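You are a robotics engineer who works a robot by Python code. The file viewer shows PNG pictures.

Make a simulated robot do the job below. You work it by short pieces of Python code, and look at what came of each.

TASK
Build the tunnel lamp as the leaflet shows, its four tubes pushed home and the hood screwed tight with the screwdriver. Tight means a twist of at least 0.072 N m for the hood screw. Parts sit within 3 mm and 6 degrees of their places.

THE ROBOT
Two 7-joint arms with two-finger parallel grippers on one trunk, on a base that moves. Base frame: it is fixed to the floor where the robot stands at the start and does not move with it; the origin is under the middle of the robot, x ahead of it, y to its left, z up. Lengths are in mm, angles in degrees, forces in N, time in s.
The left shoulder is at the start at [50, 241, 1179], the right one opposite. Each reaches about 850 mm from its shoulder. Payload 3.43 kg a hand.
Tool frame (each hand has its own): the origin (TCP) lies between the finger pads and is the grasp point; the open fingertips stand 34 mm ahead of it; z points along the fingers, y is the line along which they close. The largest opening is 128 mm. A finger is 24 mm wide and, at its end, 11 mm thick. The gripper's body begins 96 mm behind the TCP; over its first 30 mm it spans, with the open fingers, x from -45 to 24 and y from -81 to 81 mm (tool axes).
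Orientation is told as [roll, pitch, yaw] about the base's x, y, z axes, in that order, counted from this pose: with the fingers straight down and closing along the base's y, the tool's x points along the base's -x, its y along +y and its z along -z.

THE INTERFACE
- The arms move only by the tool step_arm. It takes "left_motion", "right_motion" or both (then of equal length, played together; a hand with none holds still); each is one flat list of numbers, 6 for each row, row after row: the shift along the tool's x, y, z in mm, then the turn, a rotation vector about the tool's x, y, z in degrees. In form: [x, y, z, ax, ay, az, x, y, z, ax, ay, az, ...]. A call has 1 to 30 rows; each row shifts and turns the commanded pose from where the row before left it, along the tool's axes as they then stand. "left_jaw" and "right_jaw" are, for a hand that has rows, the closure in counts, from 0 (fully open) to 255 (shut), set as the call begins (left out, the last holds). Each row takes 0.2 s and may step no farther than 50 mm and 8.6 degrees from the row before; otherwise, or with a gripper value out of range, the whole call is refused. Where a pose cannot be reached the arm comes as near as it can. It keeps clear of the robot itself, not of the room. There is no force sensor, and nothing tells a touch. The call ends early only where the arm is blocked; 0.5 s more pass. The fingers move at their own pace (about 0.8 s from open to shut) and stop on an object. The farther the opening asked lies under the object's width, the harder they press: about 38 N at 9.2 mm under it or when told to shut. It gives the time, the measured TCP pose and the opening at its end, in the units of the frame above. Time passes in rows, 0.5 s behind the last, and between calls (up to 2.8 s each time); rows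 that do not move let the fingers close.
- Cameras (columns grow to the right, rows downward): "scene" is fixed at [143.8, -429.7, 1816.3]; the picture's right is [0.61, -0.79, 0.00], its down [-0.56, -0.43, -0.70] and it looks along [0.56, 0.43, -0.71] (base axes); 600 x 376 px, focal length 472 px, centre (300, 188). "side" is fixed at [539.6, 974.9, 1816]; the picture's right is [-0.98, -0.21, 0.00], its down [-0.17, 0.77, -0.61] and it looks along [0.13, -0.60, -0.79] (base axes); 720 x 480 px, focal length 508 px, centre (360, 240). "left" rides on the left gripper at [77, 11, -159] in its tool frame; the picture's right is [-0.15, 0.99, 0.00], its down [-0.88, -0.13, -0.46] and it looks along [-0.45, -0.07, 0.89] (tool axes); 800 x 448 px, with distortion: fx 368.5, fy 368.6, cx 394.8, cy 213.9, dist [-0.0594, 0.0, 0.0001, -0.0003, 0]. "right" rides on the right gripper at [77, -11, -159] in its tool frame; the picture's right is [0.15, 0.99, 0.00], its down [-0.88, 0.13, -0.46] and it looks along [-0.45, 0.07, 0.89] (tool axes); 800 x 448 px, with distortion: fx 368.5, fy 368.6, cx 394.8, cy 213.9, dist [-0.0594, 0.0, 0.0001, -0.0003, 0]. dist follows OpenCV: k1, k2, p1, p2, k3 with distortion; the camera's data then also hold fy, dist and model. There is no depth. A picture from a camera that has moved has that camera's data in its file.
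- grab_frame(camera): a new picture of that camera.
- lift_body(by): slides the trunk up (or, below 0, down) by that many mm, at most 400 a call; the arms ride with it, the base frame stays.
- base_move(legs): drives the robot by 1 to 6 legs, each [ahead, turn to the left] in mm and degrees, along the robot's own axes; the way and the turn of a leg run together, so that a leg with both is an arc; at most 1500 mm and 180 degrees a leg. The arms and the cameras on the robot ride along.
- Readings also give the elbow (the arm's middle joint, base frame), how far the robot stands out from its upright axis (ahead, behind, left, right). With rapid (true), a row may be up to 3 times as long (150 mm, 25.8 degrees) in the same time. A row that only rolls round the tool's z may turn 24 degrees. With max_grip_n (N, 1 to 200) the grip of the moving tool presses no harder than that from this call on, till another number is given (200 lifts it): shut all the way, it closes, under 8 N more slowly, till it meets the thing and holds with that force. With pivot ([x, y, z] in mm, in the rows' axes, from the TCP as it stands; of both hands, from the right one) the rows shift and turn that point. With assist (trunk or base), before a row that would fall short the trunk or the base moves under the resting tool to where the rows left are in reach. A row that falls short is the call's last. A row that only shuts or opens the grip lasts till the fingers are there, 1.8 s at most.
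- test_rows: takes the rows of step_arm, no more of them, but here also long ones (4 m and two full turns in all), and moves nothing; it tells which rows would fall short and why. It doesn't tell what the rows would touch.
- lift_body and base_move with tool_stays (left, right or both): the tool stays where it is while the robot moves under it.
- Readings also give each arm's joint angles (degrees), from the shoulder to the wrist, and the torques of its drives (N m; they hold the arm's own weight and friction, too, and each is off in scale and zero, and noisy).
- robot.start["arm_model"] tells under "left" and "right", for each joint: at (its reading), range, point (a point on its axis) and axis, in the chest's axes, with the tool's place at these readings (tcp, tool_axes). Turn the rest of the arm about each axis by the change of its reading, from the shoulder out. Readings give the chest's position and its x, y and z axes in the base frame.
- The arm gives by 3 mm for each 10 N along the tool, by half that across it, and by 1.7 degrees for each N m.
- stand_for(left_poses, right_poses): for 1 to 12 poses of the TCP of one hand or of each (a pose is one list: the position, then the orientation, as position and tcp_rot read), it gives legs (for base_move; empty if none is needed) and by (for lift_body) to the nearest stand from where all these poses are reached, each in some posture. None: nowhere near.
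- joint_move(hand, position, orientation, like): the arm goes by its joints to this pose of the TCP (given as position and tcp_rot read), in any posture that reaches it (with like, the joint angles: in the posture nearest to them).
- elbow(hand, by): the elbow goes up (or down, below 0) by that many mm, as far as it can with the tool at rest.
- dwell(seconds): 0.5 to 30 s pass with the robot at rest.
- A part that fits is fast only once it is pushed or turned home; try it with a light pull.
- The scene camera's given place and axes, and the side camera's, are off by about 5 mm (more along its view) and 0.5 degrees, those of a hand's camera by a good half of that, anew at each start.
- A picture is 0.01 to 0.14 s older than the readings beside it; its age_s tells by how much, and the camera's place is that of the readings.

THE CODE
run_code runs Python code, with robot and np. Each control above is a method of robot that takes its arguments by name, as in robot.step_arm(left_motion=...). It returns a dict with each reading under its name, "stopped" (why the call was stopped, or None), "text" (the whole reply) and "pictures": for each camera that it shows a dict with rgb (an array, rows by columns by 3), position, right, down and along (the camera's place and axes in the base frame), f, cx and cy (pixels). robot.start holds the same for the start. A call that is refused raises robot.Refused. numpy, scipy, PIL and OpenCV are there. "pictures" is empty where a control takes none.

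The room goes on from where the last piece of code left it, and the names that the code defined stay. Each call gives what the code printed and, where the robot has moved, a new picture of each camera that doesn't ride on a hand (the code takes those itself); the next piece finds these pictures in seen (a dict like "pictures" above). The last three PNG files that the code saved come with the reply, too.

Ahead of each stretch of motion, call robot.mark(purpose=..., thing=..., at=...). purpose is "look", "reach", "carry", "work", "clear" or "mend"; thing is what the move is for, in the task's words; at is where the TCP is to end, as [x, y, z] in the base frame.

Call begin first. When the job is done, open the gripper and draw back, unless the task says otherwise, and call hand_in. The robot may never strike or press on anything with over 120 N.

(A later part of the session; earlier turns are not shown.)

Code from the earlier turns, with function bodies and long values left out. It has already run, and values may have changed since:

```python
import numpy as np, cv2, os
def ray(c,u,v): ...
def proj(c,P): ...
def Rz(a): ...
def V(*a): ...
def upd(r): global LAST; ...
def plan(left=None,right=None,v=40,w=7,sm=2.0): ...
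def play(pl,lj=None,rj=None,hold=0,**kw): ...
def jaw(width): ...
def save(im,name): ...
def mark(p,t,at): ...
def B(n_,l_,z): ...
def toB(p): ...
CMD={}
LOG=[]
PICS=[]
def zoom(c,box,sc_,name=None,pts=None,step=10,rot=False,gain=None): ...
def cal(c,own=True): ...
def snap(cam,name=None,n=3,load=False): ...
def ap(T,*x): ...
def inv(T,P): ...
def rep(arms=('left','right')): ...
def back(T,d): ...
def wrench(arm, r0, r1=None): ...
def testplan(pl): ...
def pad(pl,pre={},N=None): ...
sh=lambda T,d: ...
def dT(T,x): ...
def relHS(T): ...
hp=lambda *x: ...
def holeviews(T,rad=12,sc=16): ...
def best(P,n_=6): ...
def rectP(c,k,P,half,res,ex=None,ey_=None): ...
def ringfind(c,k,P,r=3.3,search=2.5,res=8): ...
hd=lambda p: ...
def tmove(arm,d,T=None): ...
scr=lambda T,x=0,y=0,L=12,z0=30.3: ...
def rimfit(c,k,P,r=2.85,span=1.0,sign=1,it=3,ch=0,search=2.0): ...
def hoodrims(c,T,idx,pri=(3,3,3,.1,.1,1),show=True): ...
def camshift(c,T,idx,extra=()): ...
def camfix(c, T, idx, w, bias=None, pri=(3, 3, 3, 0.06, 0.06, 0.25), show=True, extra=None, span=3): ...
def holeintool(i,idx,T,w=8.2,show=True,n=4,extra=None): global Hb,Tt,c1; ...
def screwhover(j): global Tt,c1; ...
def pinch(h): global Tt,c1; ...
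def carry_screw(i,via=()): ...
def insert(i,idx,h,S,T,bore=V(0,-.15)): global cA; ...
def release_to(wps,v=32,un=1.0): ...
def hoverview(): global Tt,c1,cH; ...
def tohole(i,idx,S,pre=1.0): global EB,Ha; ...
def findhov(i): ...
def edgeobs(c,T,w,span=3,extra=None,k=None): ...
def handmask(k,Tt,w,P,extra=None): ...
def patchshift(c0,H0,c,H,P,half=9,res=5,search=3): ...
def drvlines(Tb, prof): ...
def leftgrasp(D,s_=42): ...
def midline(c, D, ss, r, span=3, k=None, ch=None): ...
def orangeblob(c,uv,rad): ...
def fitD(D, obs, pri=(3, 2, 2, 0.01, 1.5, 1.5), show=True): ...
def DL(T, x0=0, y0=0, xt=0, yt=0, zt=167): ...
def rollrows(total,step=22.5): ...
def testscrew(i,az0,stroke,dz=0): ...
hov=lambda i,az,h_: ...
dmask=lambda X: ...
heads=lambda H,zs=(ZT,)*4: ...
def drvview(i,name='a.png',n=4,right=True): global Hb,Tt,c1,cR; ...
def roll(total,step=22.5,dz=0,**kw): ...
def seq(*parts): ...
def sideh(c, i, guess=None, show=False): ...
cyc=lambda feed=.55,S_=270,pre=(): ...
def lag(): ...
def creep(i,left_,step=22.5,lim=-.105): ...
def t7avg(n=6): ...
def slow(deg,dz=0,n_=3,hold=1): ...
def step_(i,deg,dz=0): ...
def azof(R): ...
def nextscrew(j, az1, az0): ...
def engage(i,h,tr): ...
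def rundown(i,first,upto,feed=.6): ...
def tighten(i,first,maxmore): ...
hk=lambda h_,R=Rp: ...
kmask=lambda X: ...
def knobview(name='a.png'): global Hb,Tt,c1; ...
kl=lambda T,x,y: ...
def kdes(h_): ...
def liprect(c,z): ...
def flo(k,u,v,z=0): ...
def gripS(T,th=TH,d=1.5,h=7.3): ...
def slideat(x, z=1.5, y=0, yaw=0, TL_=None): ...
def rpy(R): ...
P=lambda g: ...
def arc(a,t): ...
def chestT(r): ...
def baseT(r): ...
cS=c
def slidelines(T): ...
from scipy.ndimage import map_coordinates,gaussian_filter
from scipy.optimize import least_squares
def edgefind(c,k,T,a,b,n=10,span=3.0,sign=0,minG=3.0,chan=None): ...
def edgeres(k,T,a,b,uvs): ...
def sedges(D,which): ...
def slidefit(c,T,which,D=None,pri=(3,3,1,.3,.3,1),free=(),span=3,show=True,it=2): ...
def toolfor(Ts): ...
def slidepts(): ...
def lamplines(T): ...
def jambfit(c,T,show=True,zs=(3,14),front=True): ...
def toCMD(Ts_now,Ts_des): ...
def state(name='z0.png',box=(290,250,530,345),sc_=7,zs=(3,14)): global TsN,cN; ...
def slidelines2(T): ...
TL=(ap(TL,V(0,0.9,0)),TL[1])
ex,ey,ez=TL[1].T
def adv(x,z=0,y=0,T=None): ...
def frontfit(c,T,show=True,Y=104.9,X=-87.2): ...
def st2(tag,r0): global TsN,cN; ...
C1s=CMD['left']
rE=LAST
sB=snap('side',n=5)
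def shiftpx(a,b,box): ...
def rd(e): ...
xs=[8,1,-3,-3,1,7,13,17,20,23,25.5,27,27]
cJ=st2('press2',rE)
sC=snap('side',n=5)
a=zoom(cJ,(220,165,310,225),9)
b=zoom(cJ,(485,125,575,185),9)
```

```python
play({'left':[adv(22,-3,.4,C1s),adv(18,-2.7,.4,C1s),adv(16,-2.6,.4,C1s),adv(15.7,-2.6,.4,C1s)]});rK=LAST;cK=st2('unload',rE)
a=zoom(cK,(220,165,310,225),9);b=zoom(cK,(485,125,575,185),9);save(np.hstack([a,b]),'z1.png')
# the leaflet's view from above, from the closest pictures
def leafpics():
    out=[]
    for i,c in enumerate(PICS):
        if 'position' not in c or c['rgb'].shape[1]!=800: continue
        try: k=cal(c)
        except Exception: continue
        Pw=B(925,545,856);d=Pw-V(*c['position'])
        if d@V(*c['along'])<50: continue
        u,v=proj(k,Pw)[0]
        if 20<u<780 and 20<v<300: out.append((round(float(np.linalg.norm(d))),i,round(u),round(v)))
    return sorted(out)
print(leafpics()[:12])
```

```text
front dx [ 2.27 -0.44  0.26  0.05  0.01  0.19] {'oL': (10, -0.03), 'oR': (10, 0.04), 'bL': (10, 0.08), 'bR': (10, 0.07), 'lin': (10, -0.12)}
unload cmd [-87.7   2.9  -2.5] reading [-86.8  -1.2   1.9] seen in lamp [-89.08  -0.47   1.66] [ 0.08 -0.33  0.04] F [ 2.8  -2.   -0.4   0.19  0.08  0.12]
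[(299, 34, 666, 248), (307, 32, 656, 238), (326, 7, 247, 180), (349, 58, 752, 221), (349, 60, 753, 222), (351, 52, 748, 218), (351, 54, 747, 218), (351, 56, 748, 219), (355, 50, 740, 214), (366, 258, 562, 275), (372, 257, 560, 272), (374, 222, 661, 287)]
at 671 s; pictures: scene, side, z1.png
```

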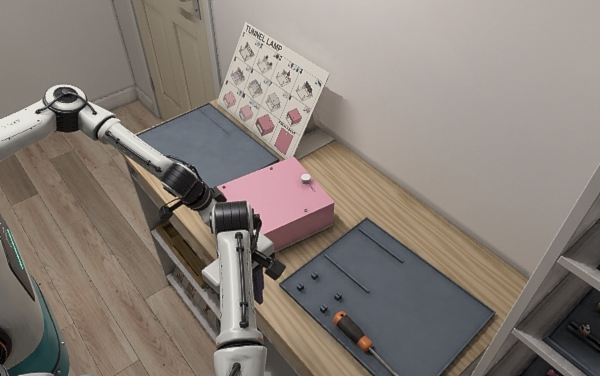

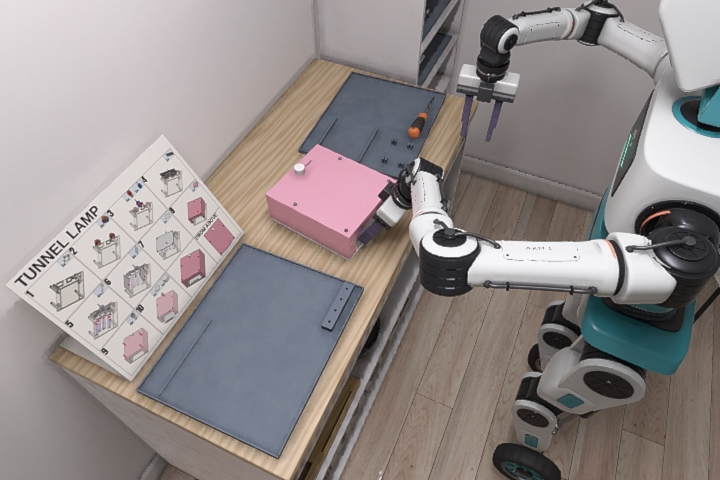

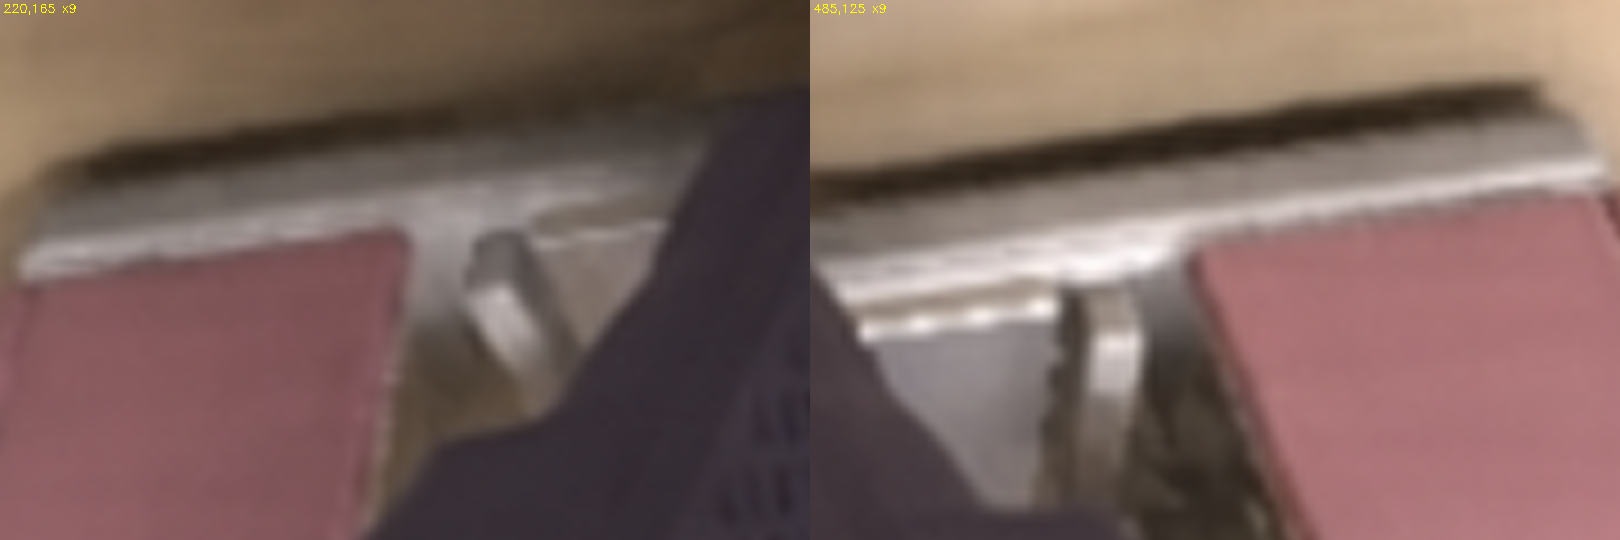

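```python
ims=[]
for i in(34,32,7):
    c=PICS[i];u,v=proj(cal(c),B(925,560,866))[0];ims.append(zoom(c,(u-85,v-60,u+85,v+80),4))
save(np.hstack(ims),'z0.png')
save(cv2.resize(PICS[7]['rgb'],None,fx=2,fy=2,interpolation=cv2.INTER_CUBIC),'z1.png')
zoom(PICS[142],(520,205,730,305),8,'z2.png')
```

```text
at 671 s; pictures: z1.png, z2.png
```

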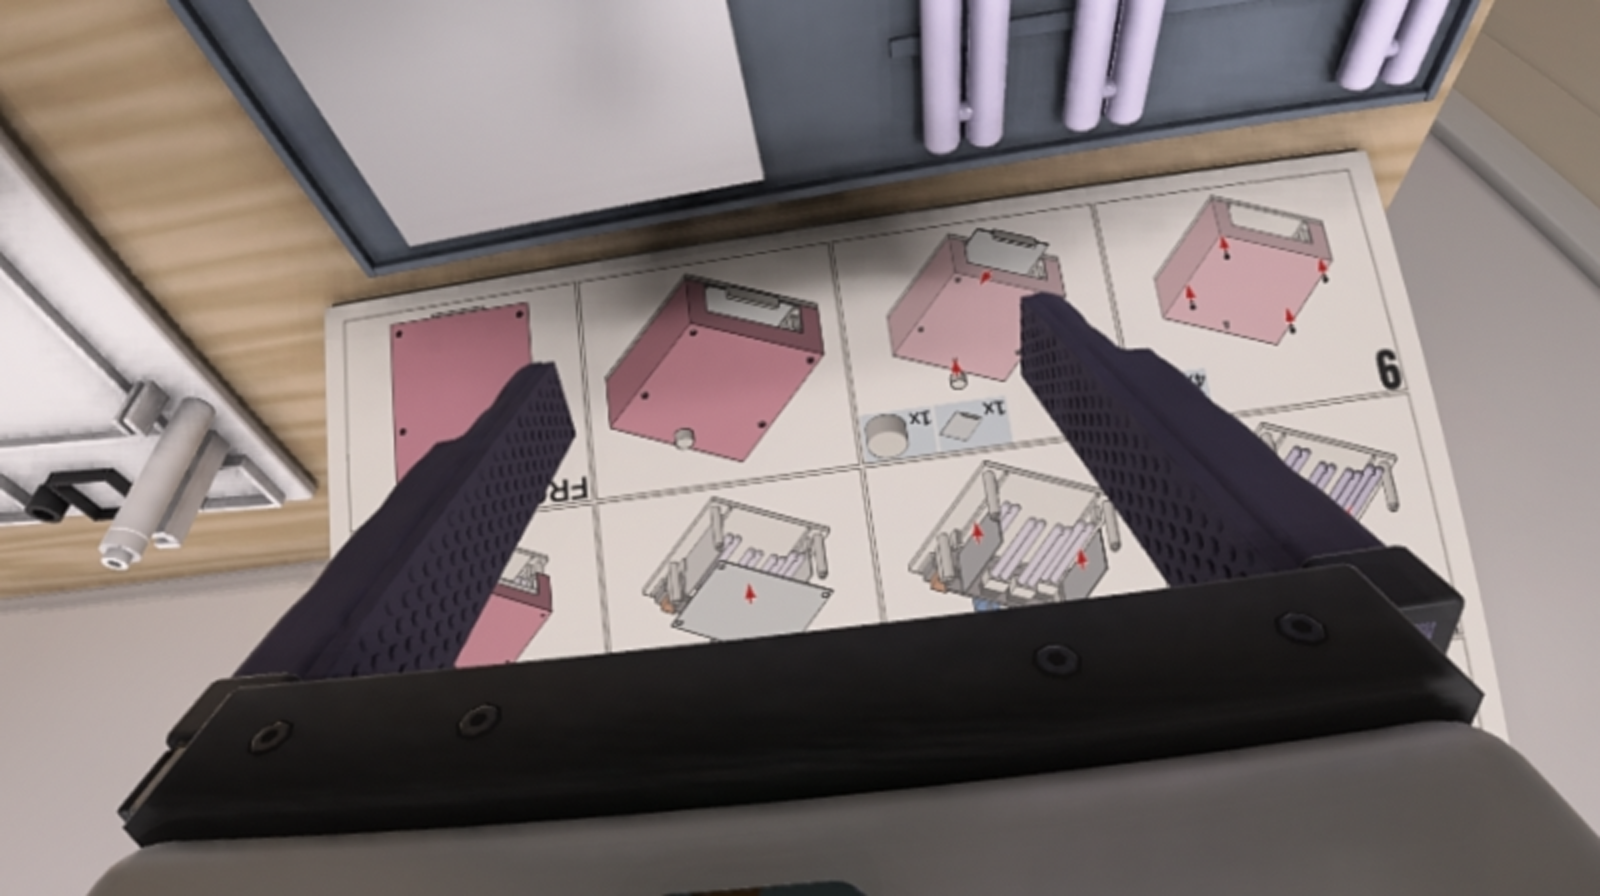

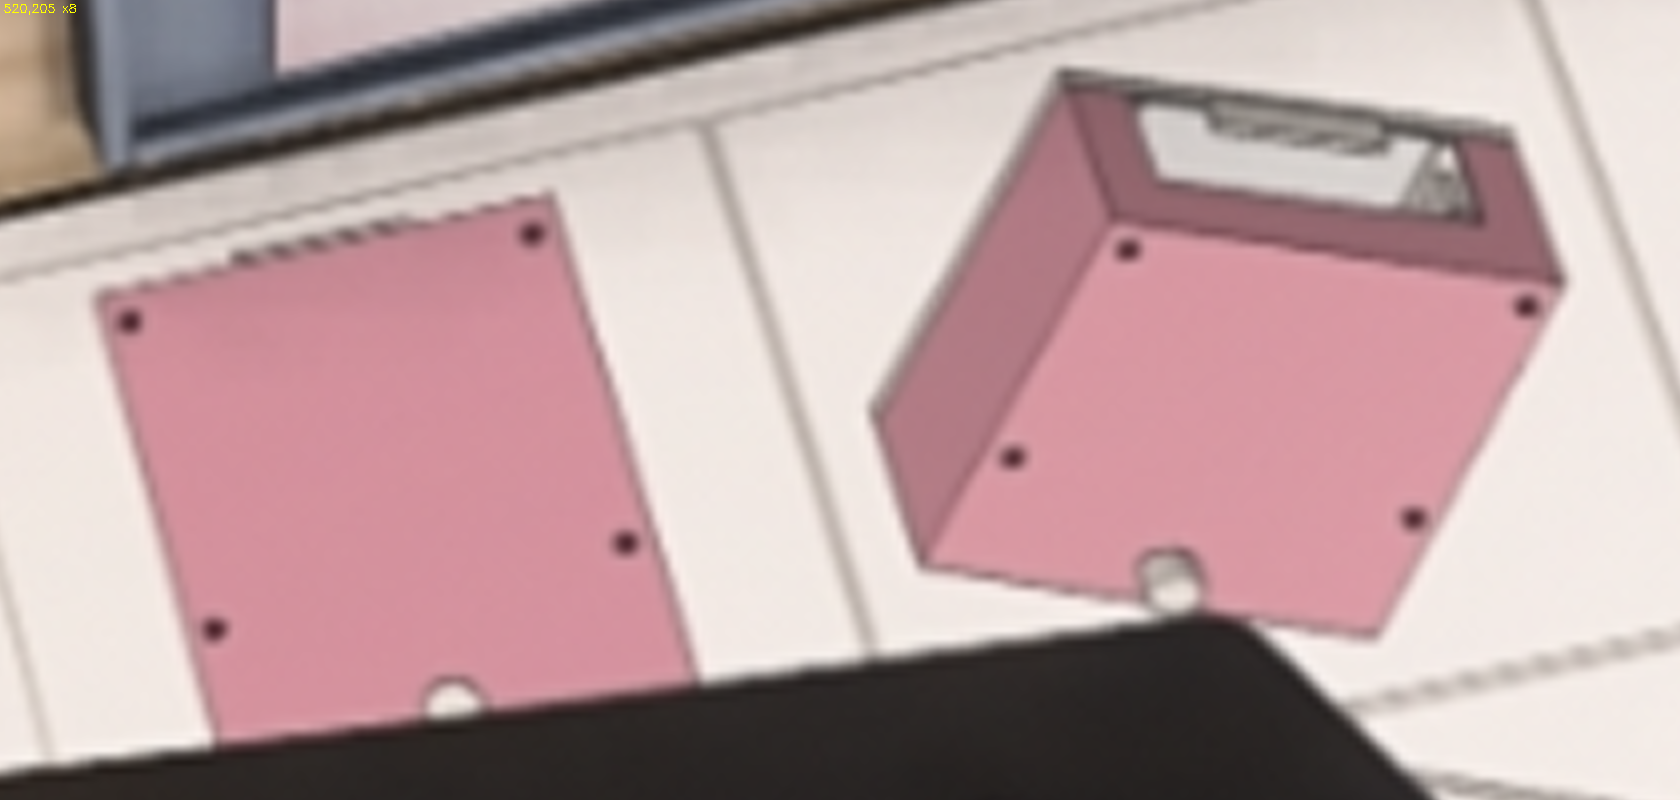

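```python
def blob(c,u,v,r=3):
    g=c['rgb'].astype(float)[:,:,0]
    for _ in range(3):
        yy,xx=np.mgrid[int(round(v))-r:int(round(v))+r+1,int(round(u))-r:int(round(u))+r+1];p=g[yy,xx];w=np.clip(np.median(p)-p-12,0,None)*(np.hypot(xx-u,yy-v)<2.6);u,v=(w*xx).sum()/w.sum(),(w*yy).sum()/w.sum()
    return u,v
c=PICS[142];pts=[blob(c,520+x/8,205+y/8) for x,y in[(130,321),(532,234),(214,629),(626,543)]]
mod=np.float32([(-72.4,-92.1),(-72.4,92.1),(72.4,-92.1),(72.4,92.1)])
H=cv2.getPerspectiveTransform(mod,np.float32(pts))
def prof(c,H,ys):
    xs=np.arange(-105,-76,.1);g=c['rgb'].astype(float)[:,:,0]
    P=np.array([[(x,y) for x in xs] for y in ys],np.float32);uv=cv2.perspectiveTransform(P,H)
    return xs,map_coordinates(g,[uv[...,1],uv[...,0]],order=3).mean(0)
xs,pl_=prof(c,H,np.linspace(-32,32,60));_,po=prof(c,H,np.r_[np.linspace(-80,-48,30),np.linspace(48,80,30)])
for nm,p in(('lip',pl_),('beside',po)):
    bg=p[:40].mean();i=np.argmax(p<bg-.5*(bg-p.min()));print(nm,'outer half level',xs[i].round(2),'darkest',xs[p.argmin()].round(2),p[::10].round().astype(int).tolist())
# the same for the picture at the slide's hover
c=cS;a_=blob(c,320+228/16,290+314/16);b_=blob(c,320+1004/16,290+240/16)
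print(a_,b_)
```

```text
lip outer half level -92.9 darkest -89.5 [179, 186, 196, 207, 216, 222, 223, 221, 217, 209, 198, 185, 170, 156, 147, 143, 143, 146, 151, 159, 168, 177, 185, 190, 193, 194, 195, 196, 197]
beside outer half level -88.6 darkest -86.2 [185, 190, 198, 207, 214, 219, 221, 222, 223, 223, 224, 225, 223, 219, 211, 200, 187, 177, 170, 169, 171, 176, 182, 187, 190, 192, 193, 194, 195]
(np.float64(334.15159574468083), np.float64(309.5398936170213)) (np.float64(382.8205882352941), np.float64(304.95588235294116))
at 671 s; pictures: none, as the robot has not moved
```

```python
T0=CMD['left'];Te=sh(back(T0,130),-ex*25)
mark('clear','slide',Te[0])
pl=pad(plan(left=[(*back(T0,22),12),Te],v=34,sm=1.5),{'left':3});testplan(pl)
play(pl,lj=jaw(98));rep()
cZ=snap('left',n=5);kZ=cal(cZ)
save(cv2.resize(cZ['rgb'],None,fx=1.8,fy=1.8,interpolation=cv2.INTER_CUBIC),'l.png')
TLn=(ap(TL,V(2.3,-.5,.3)),TL[1]@Rz(.18));Tsl=(ap(TLn,V(-89.1,-.47,1.66)),TLn[1])
u,v=proj(kZ,ap(TLn,V(-88,0,10)))[0]
zoom(cZ,(u-135,v-45,u+135,v+75),6,'z0.png');zoom(cZ,(u-135,v-45,u+135,v+75),6,'z1.png',pts=[proj(kZ,L) for L in slidelines2(Tsl)])
```

```text
every row is in reach
L [519.3 358.2 998.3] w 97.9 err [-1.4 -1.7  3.5] [-0.3 -0.1  0.2] q [ 100   35 -104  115   69  -73   78] elb [ 356  659 1268] t 673.4
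R [ 462.3   63.2 1011.5] w 50.2 err [-0.4 -0.   2.5] [-0.2 -0.  -0.4] q [  80   42  -74  105   86 -101  -38] elb [ 290 -176 1189] t 673.4
at 673 s; pictures: scene, side, l.png, z0.png, z1.png
```

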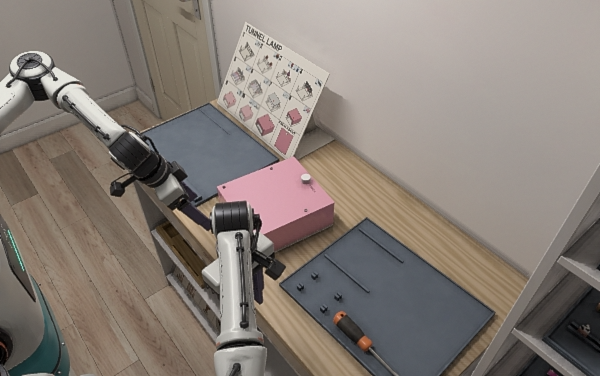

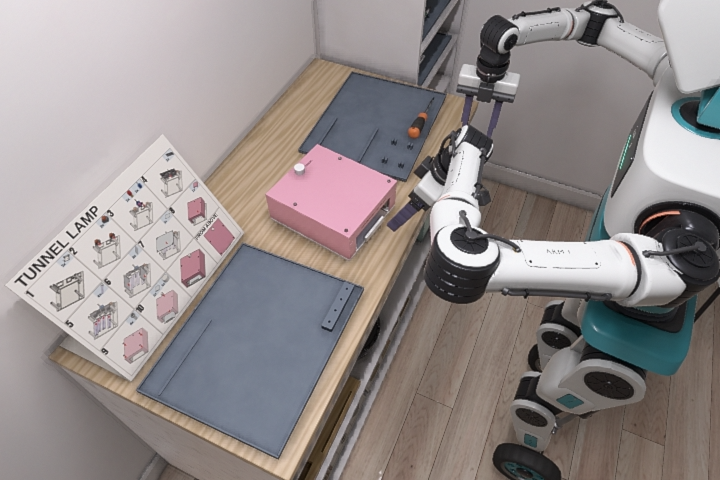

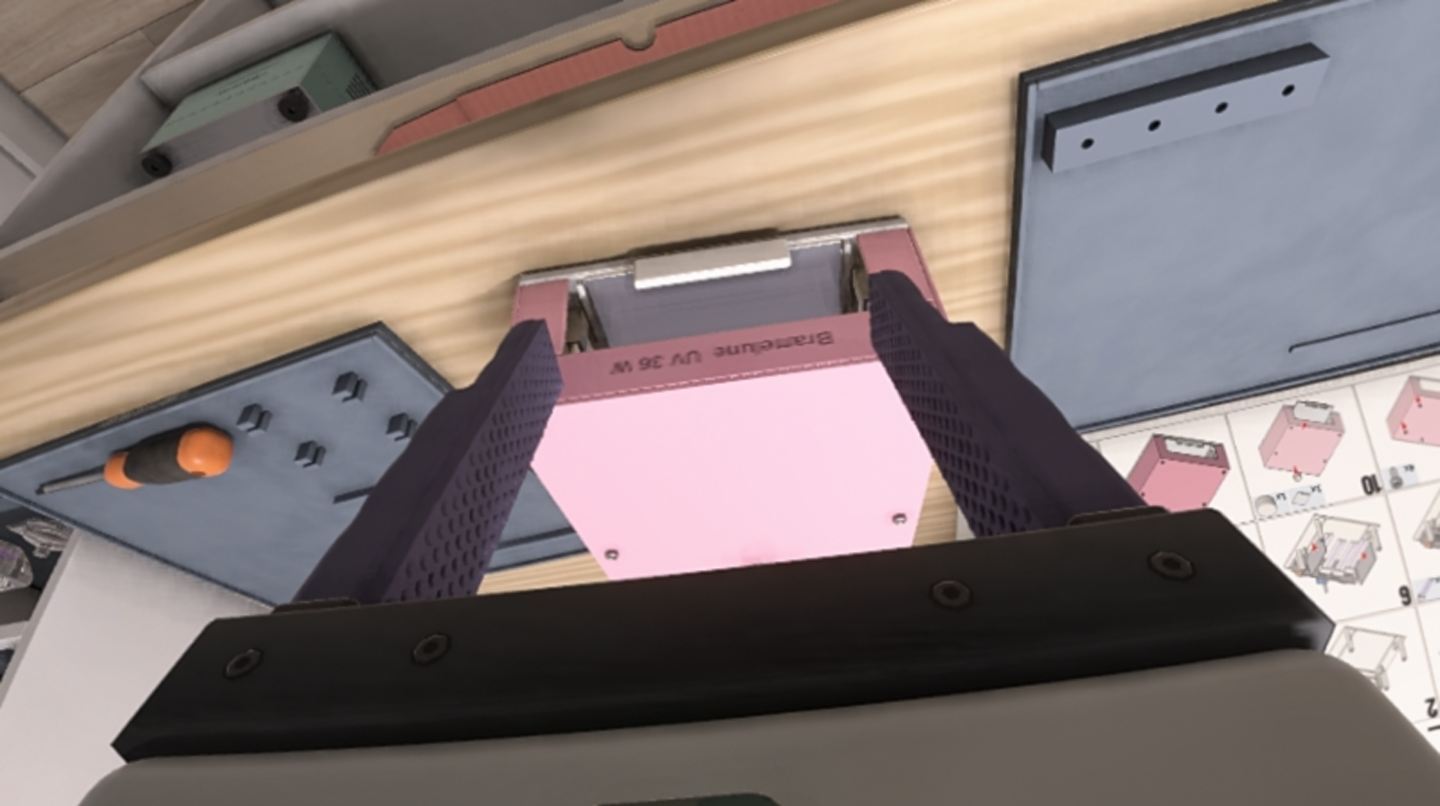

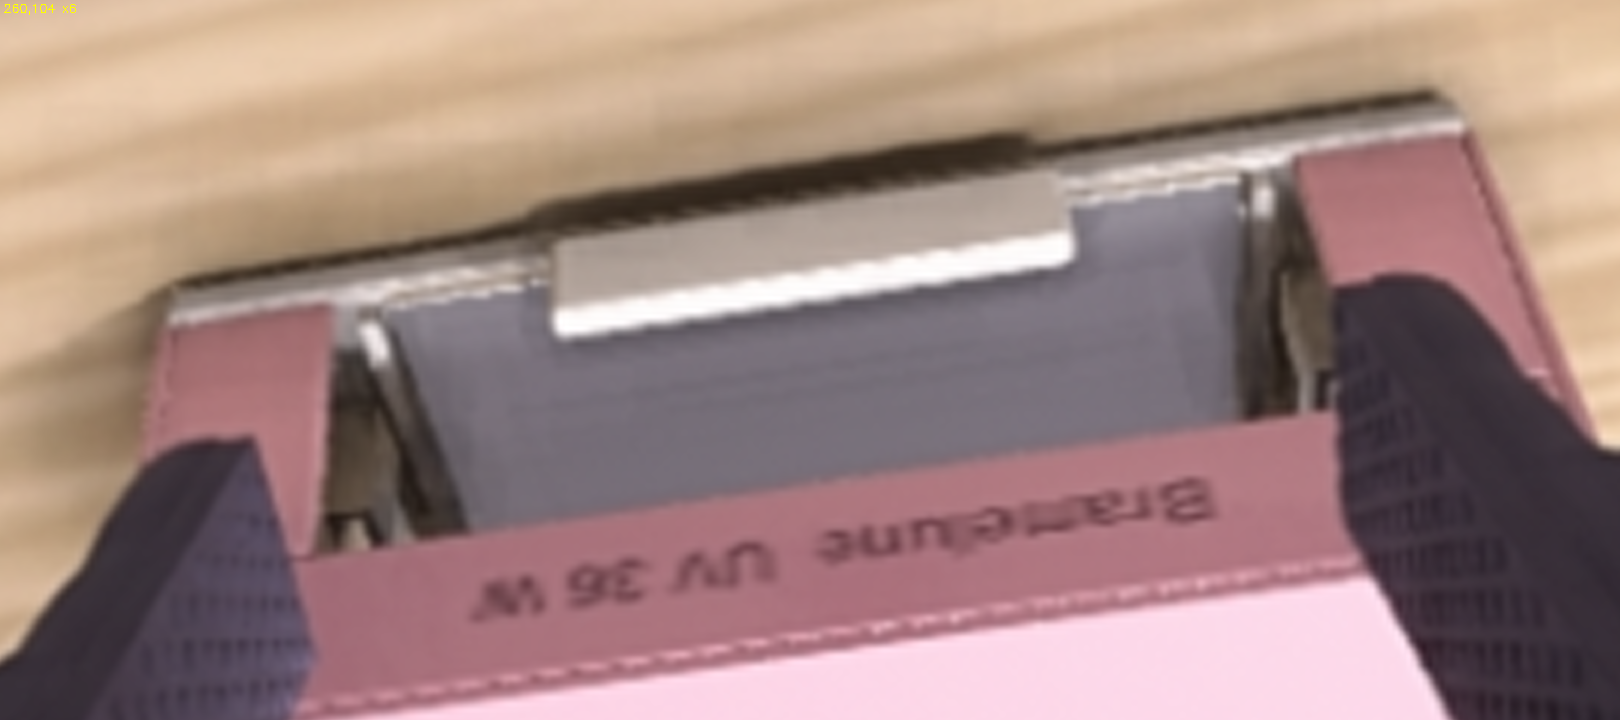

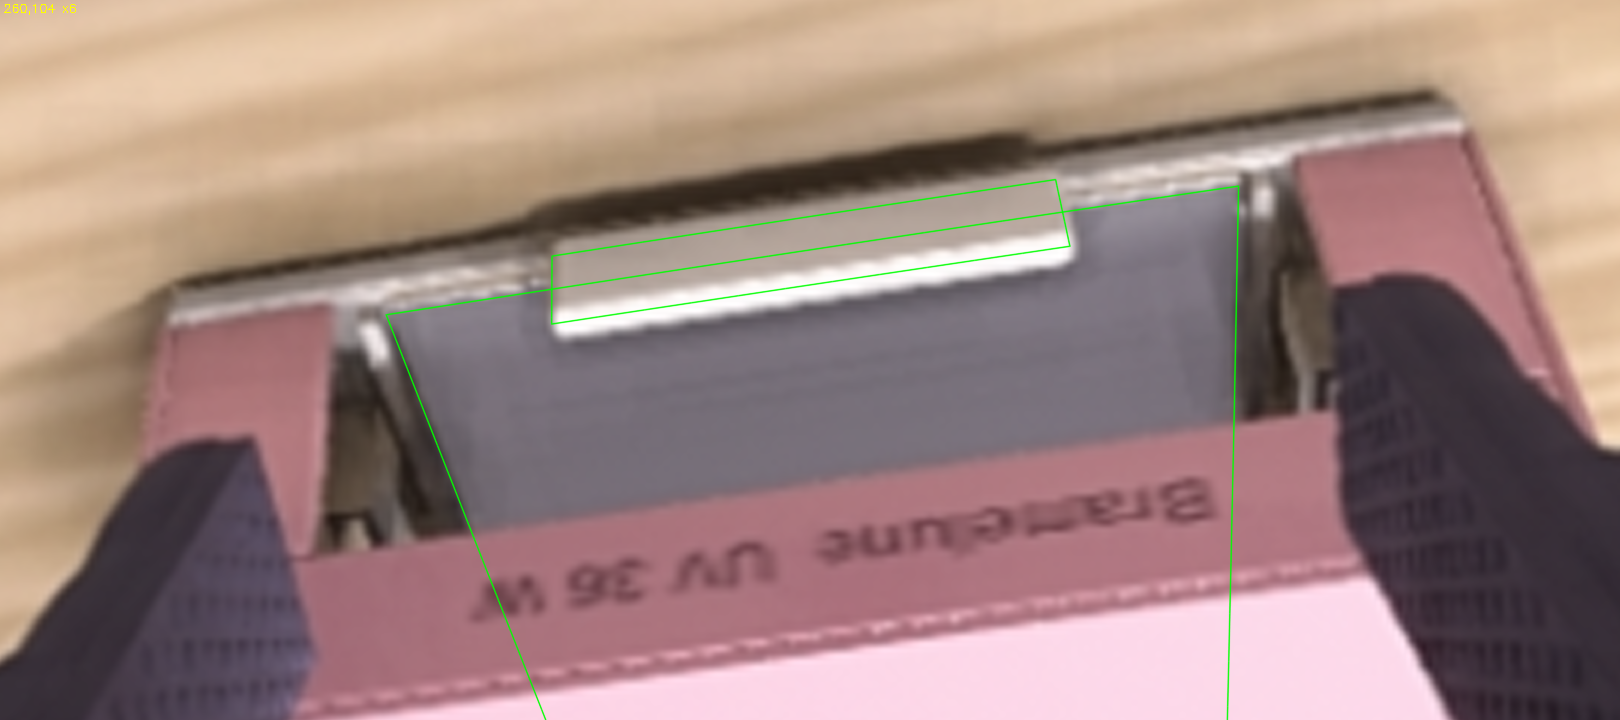

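```python
def relmeas(c,Tl,Ts0,zs,xr):
    k=cal(c);pink=(1,-1.4,.4);X=-87.2
    E=dict(oL=((X,104.9,4),(X,104.9,zs)),oR=((X,-104.9,4),(X,-104.9,zs)),bL=((X,80,1.5),(X,100,1.5)),bR=((X,-100,1.5),(X,-80,1.5)),lin=((X,-xr,55.5),(X,xr,55.5)))
    T=Tl;span=4
    for _ in range(2):
        ob={n_:edgefind(c,k,T,*e,n=10,span=span,chan=pink,minG=1.5) for n_,e in E.items()}
        s=least_squares(lambda x:np.r_[np.concatenate([edgeres(k,dT(Tl,x),*E[n_],ob[n_]) for n_ in E])/.3,x/V(2,2,1,.2,.02,.5)],np.zeros(6),loss='soft_l1');T=dT(Tl,s.x);span=2.5
    # lip's back top edge and the plate's near top edge, on their known heights
    out=[]
    for a,b,z in(((-86.6,-30,17.06),(-86.6,30,17.06),17.06),((-91.6,-30,17.06),(-91.6,30,17.06),17.06)):
        xs=[]
        for uv in edgefind(c,k,T,a,b,n=14,span=2.5,minG=2):
            o,d=ray(k,*uv);o_=inv(T,o);d_=T[1].T@d;xs.append((o_+d_*(z-o_[2])/d_[2])[0])
        out.append((round(float(np.median(xs)),2),round(float(np.std(xs)),2),len(xs)))
    print(s.x.round(2),'lip top back, front',out)
relmeas(cK,TLn,None,50,34);relmeas(cZ,TLn,None,30,55)
f0=robot.start['pictures'];e1=snap('side',n=5);e2=snap('scene',n=5)
save(np.hstack([f0['side']['rgb'],e1['rgb']]),'cmp1.png');save(np.hstack([f0['scene']['rgb'],e2['rgb']]),'cmp2.png')
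```

```text
[-0.02  0.04 -0.04  0.04  0.01  0.01] lip top back, front [(-86.01, 0.08, 14), (-92.64, 0.55, 14)]
[-1.6  -0.24 -0.48  0.   -0.   -0.03] lip top back, front [(-86.17, 0.12, 14), (-92.44, 0.09, 14)]
at 673 s; pictures: cmp1.png, cmp2.png
```

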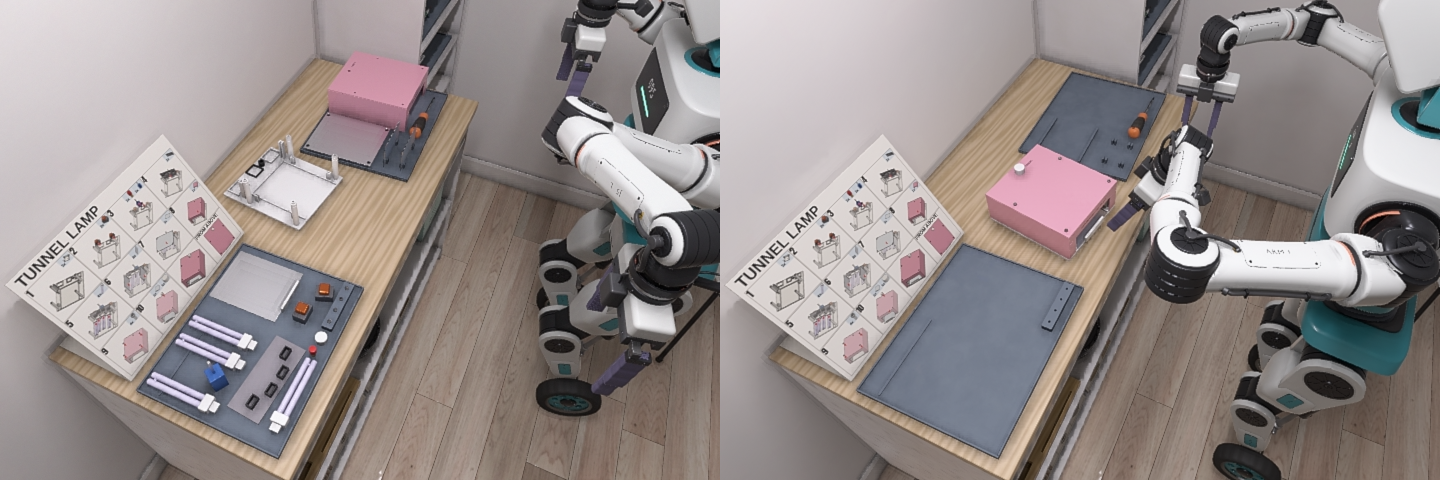

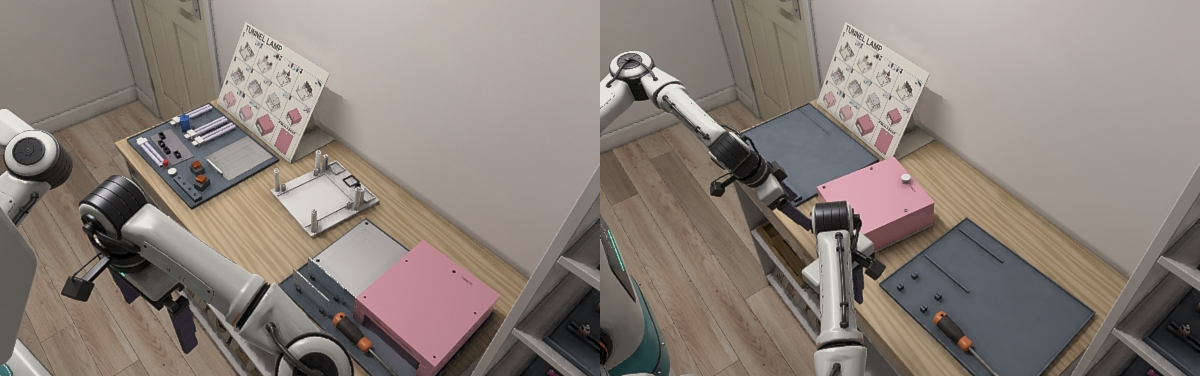

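Request:
hand_in()

```text
Handed in.
```

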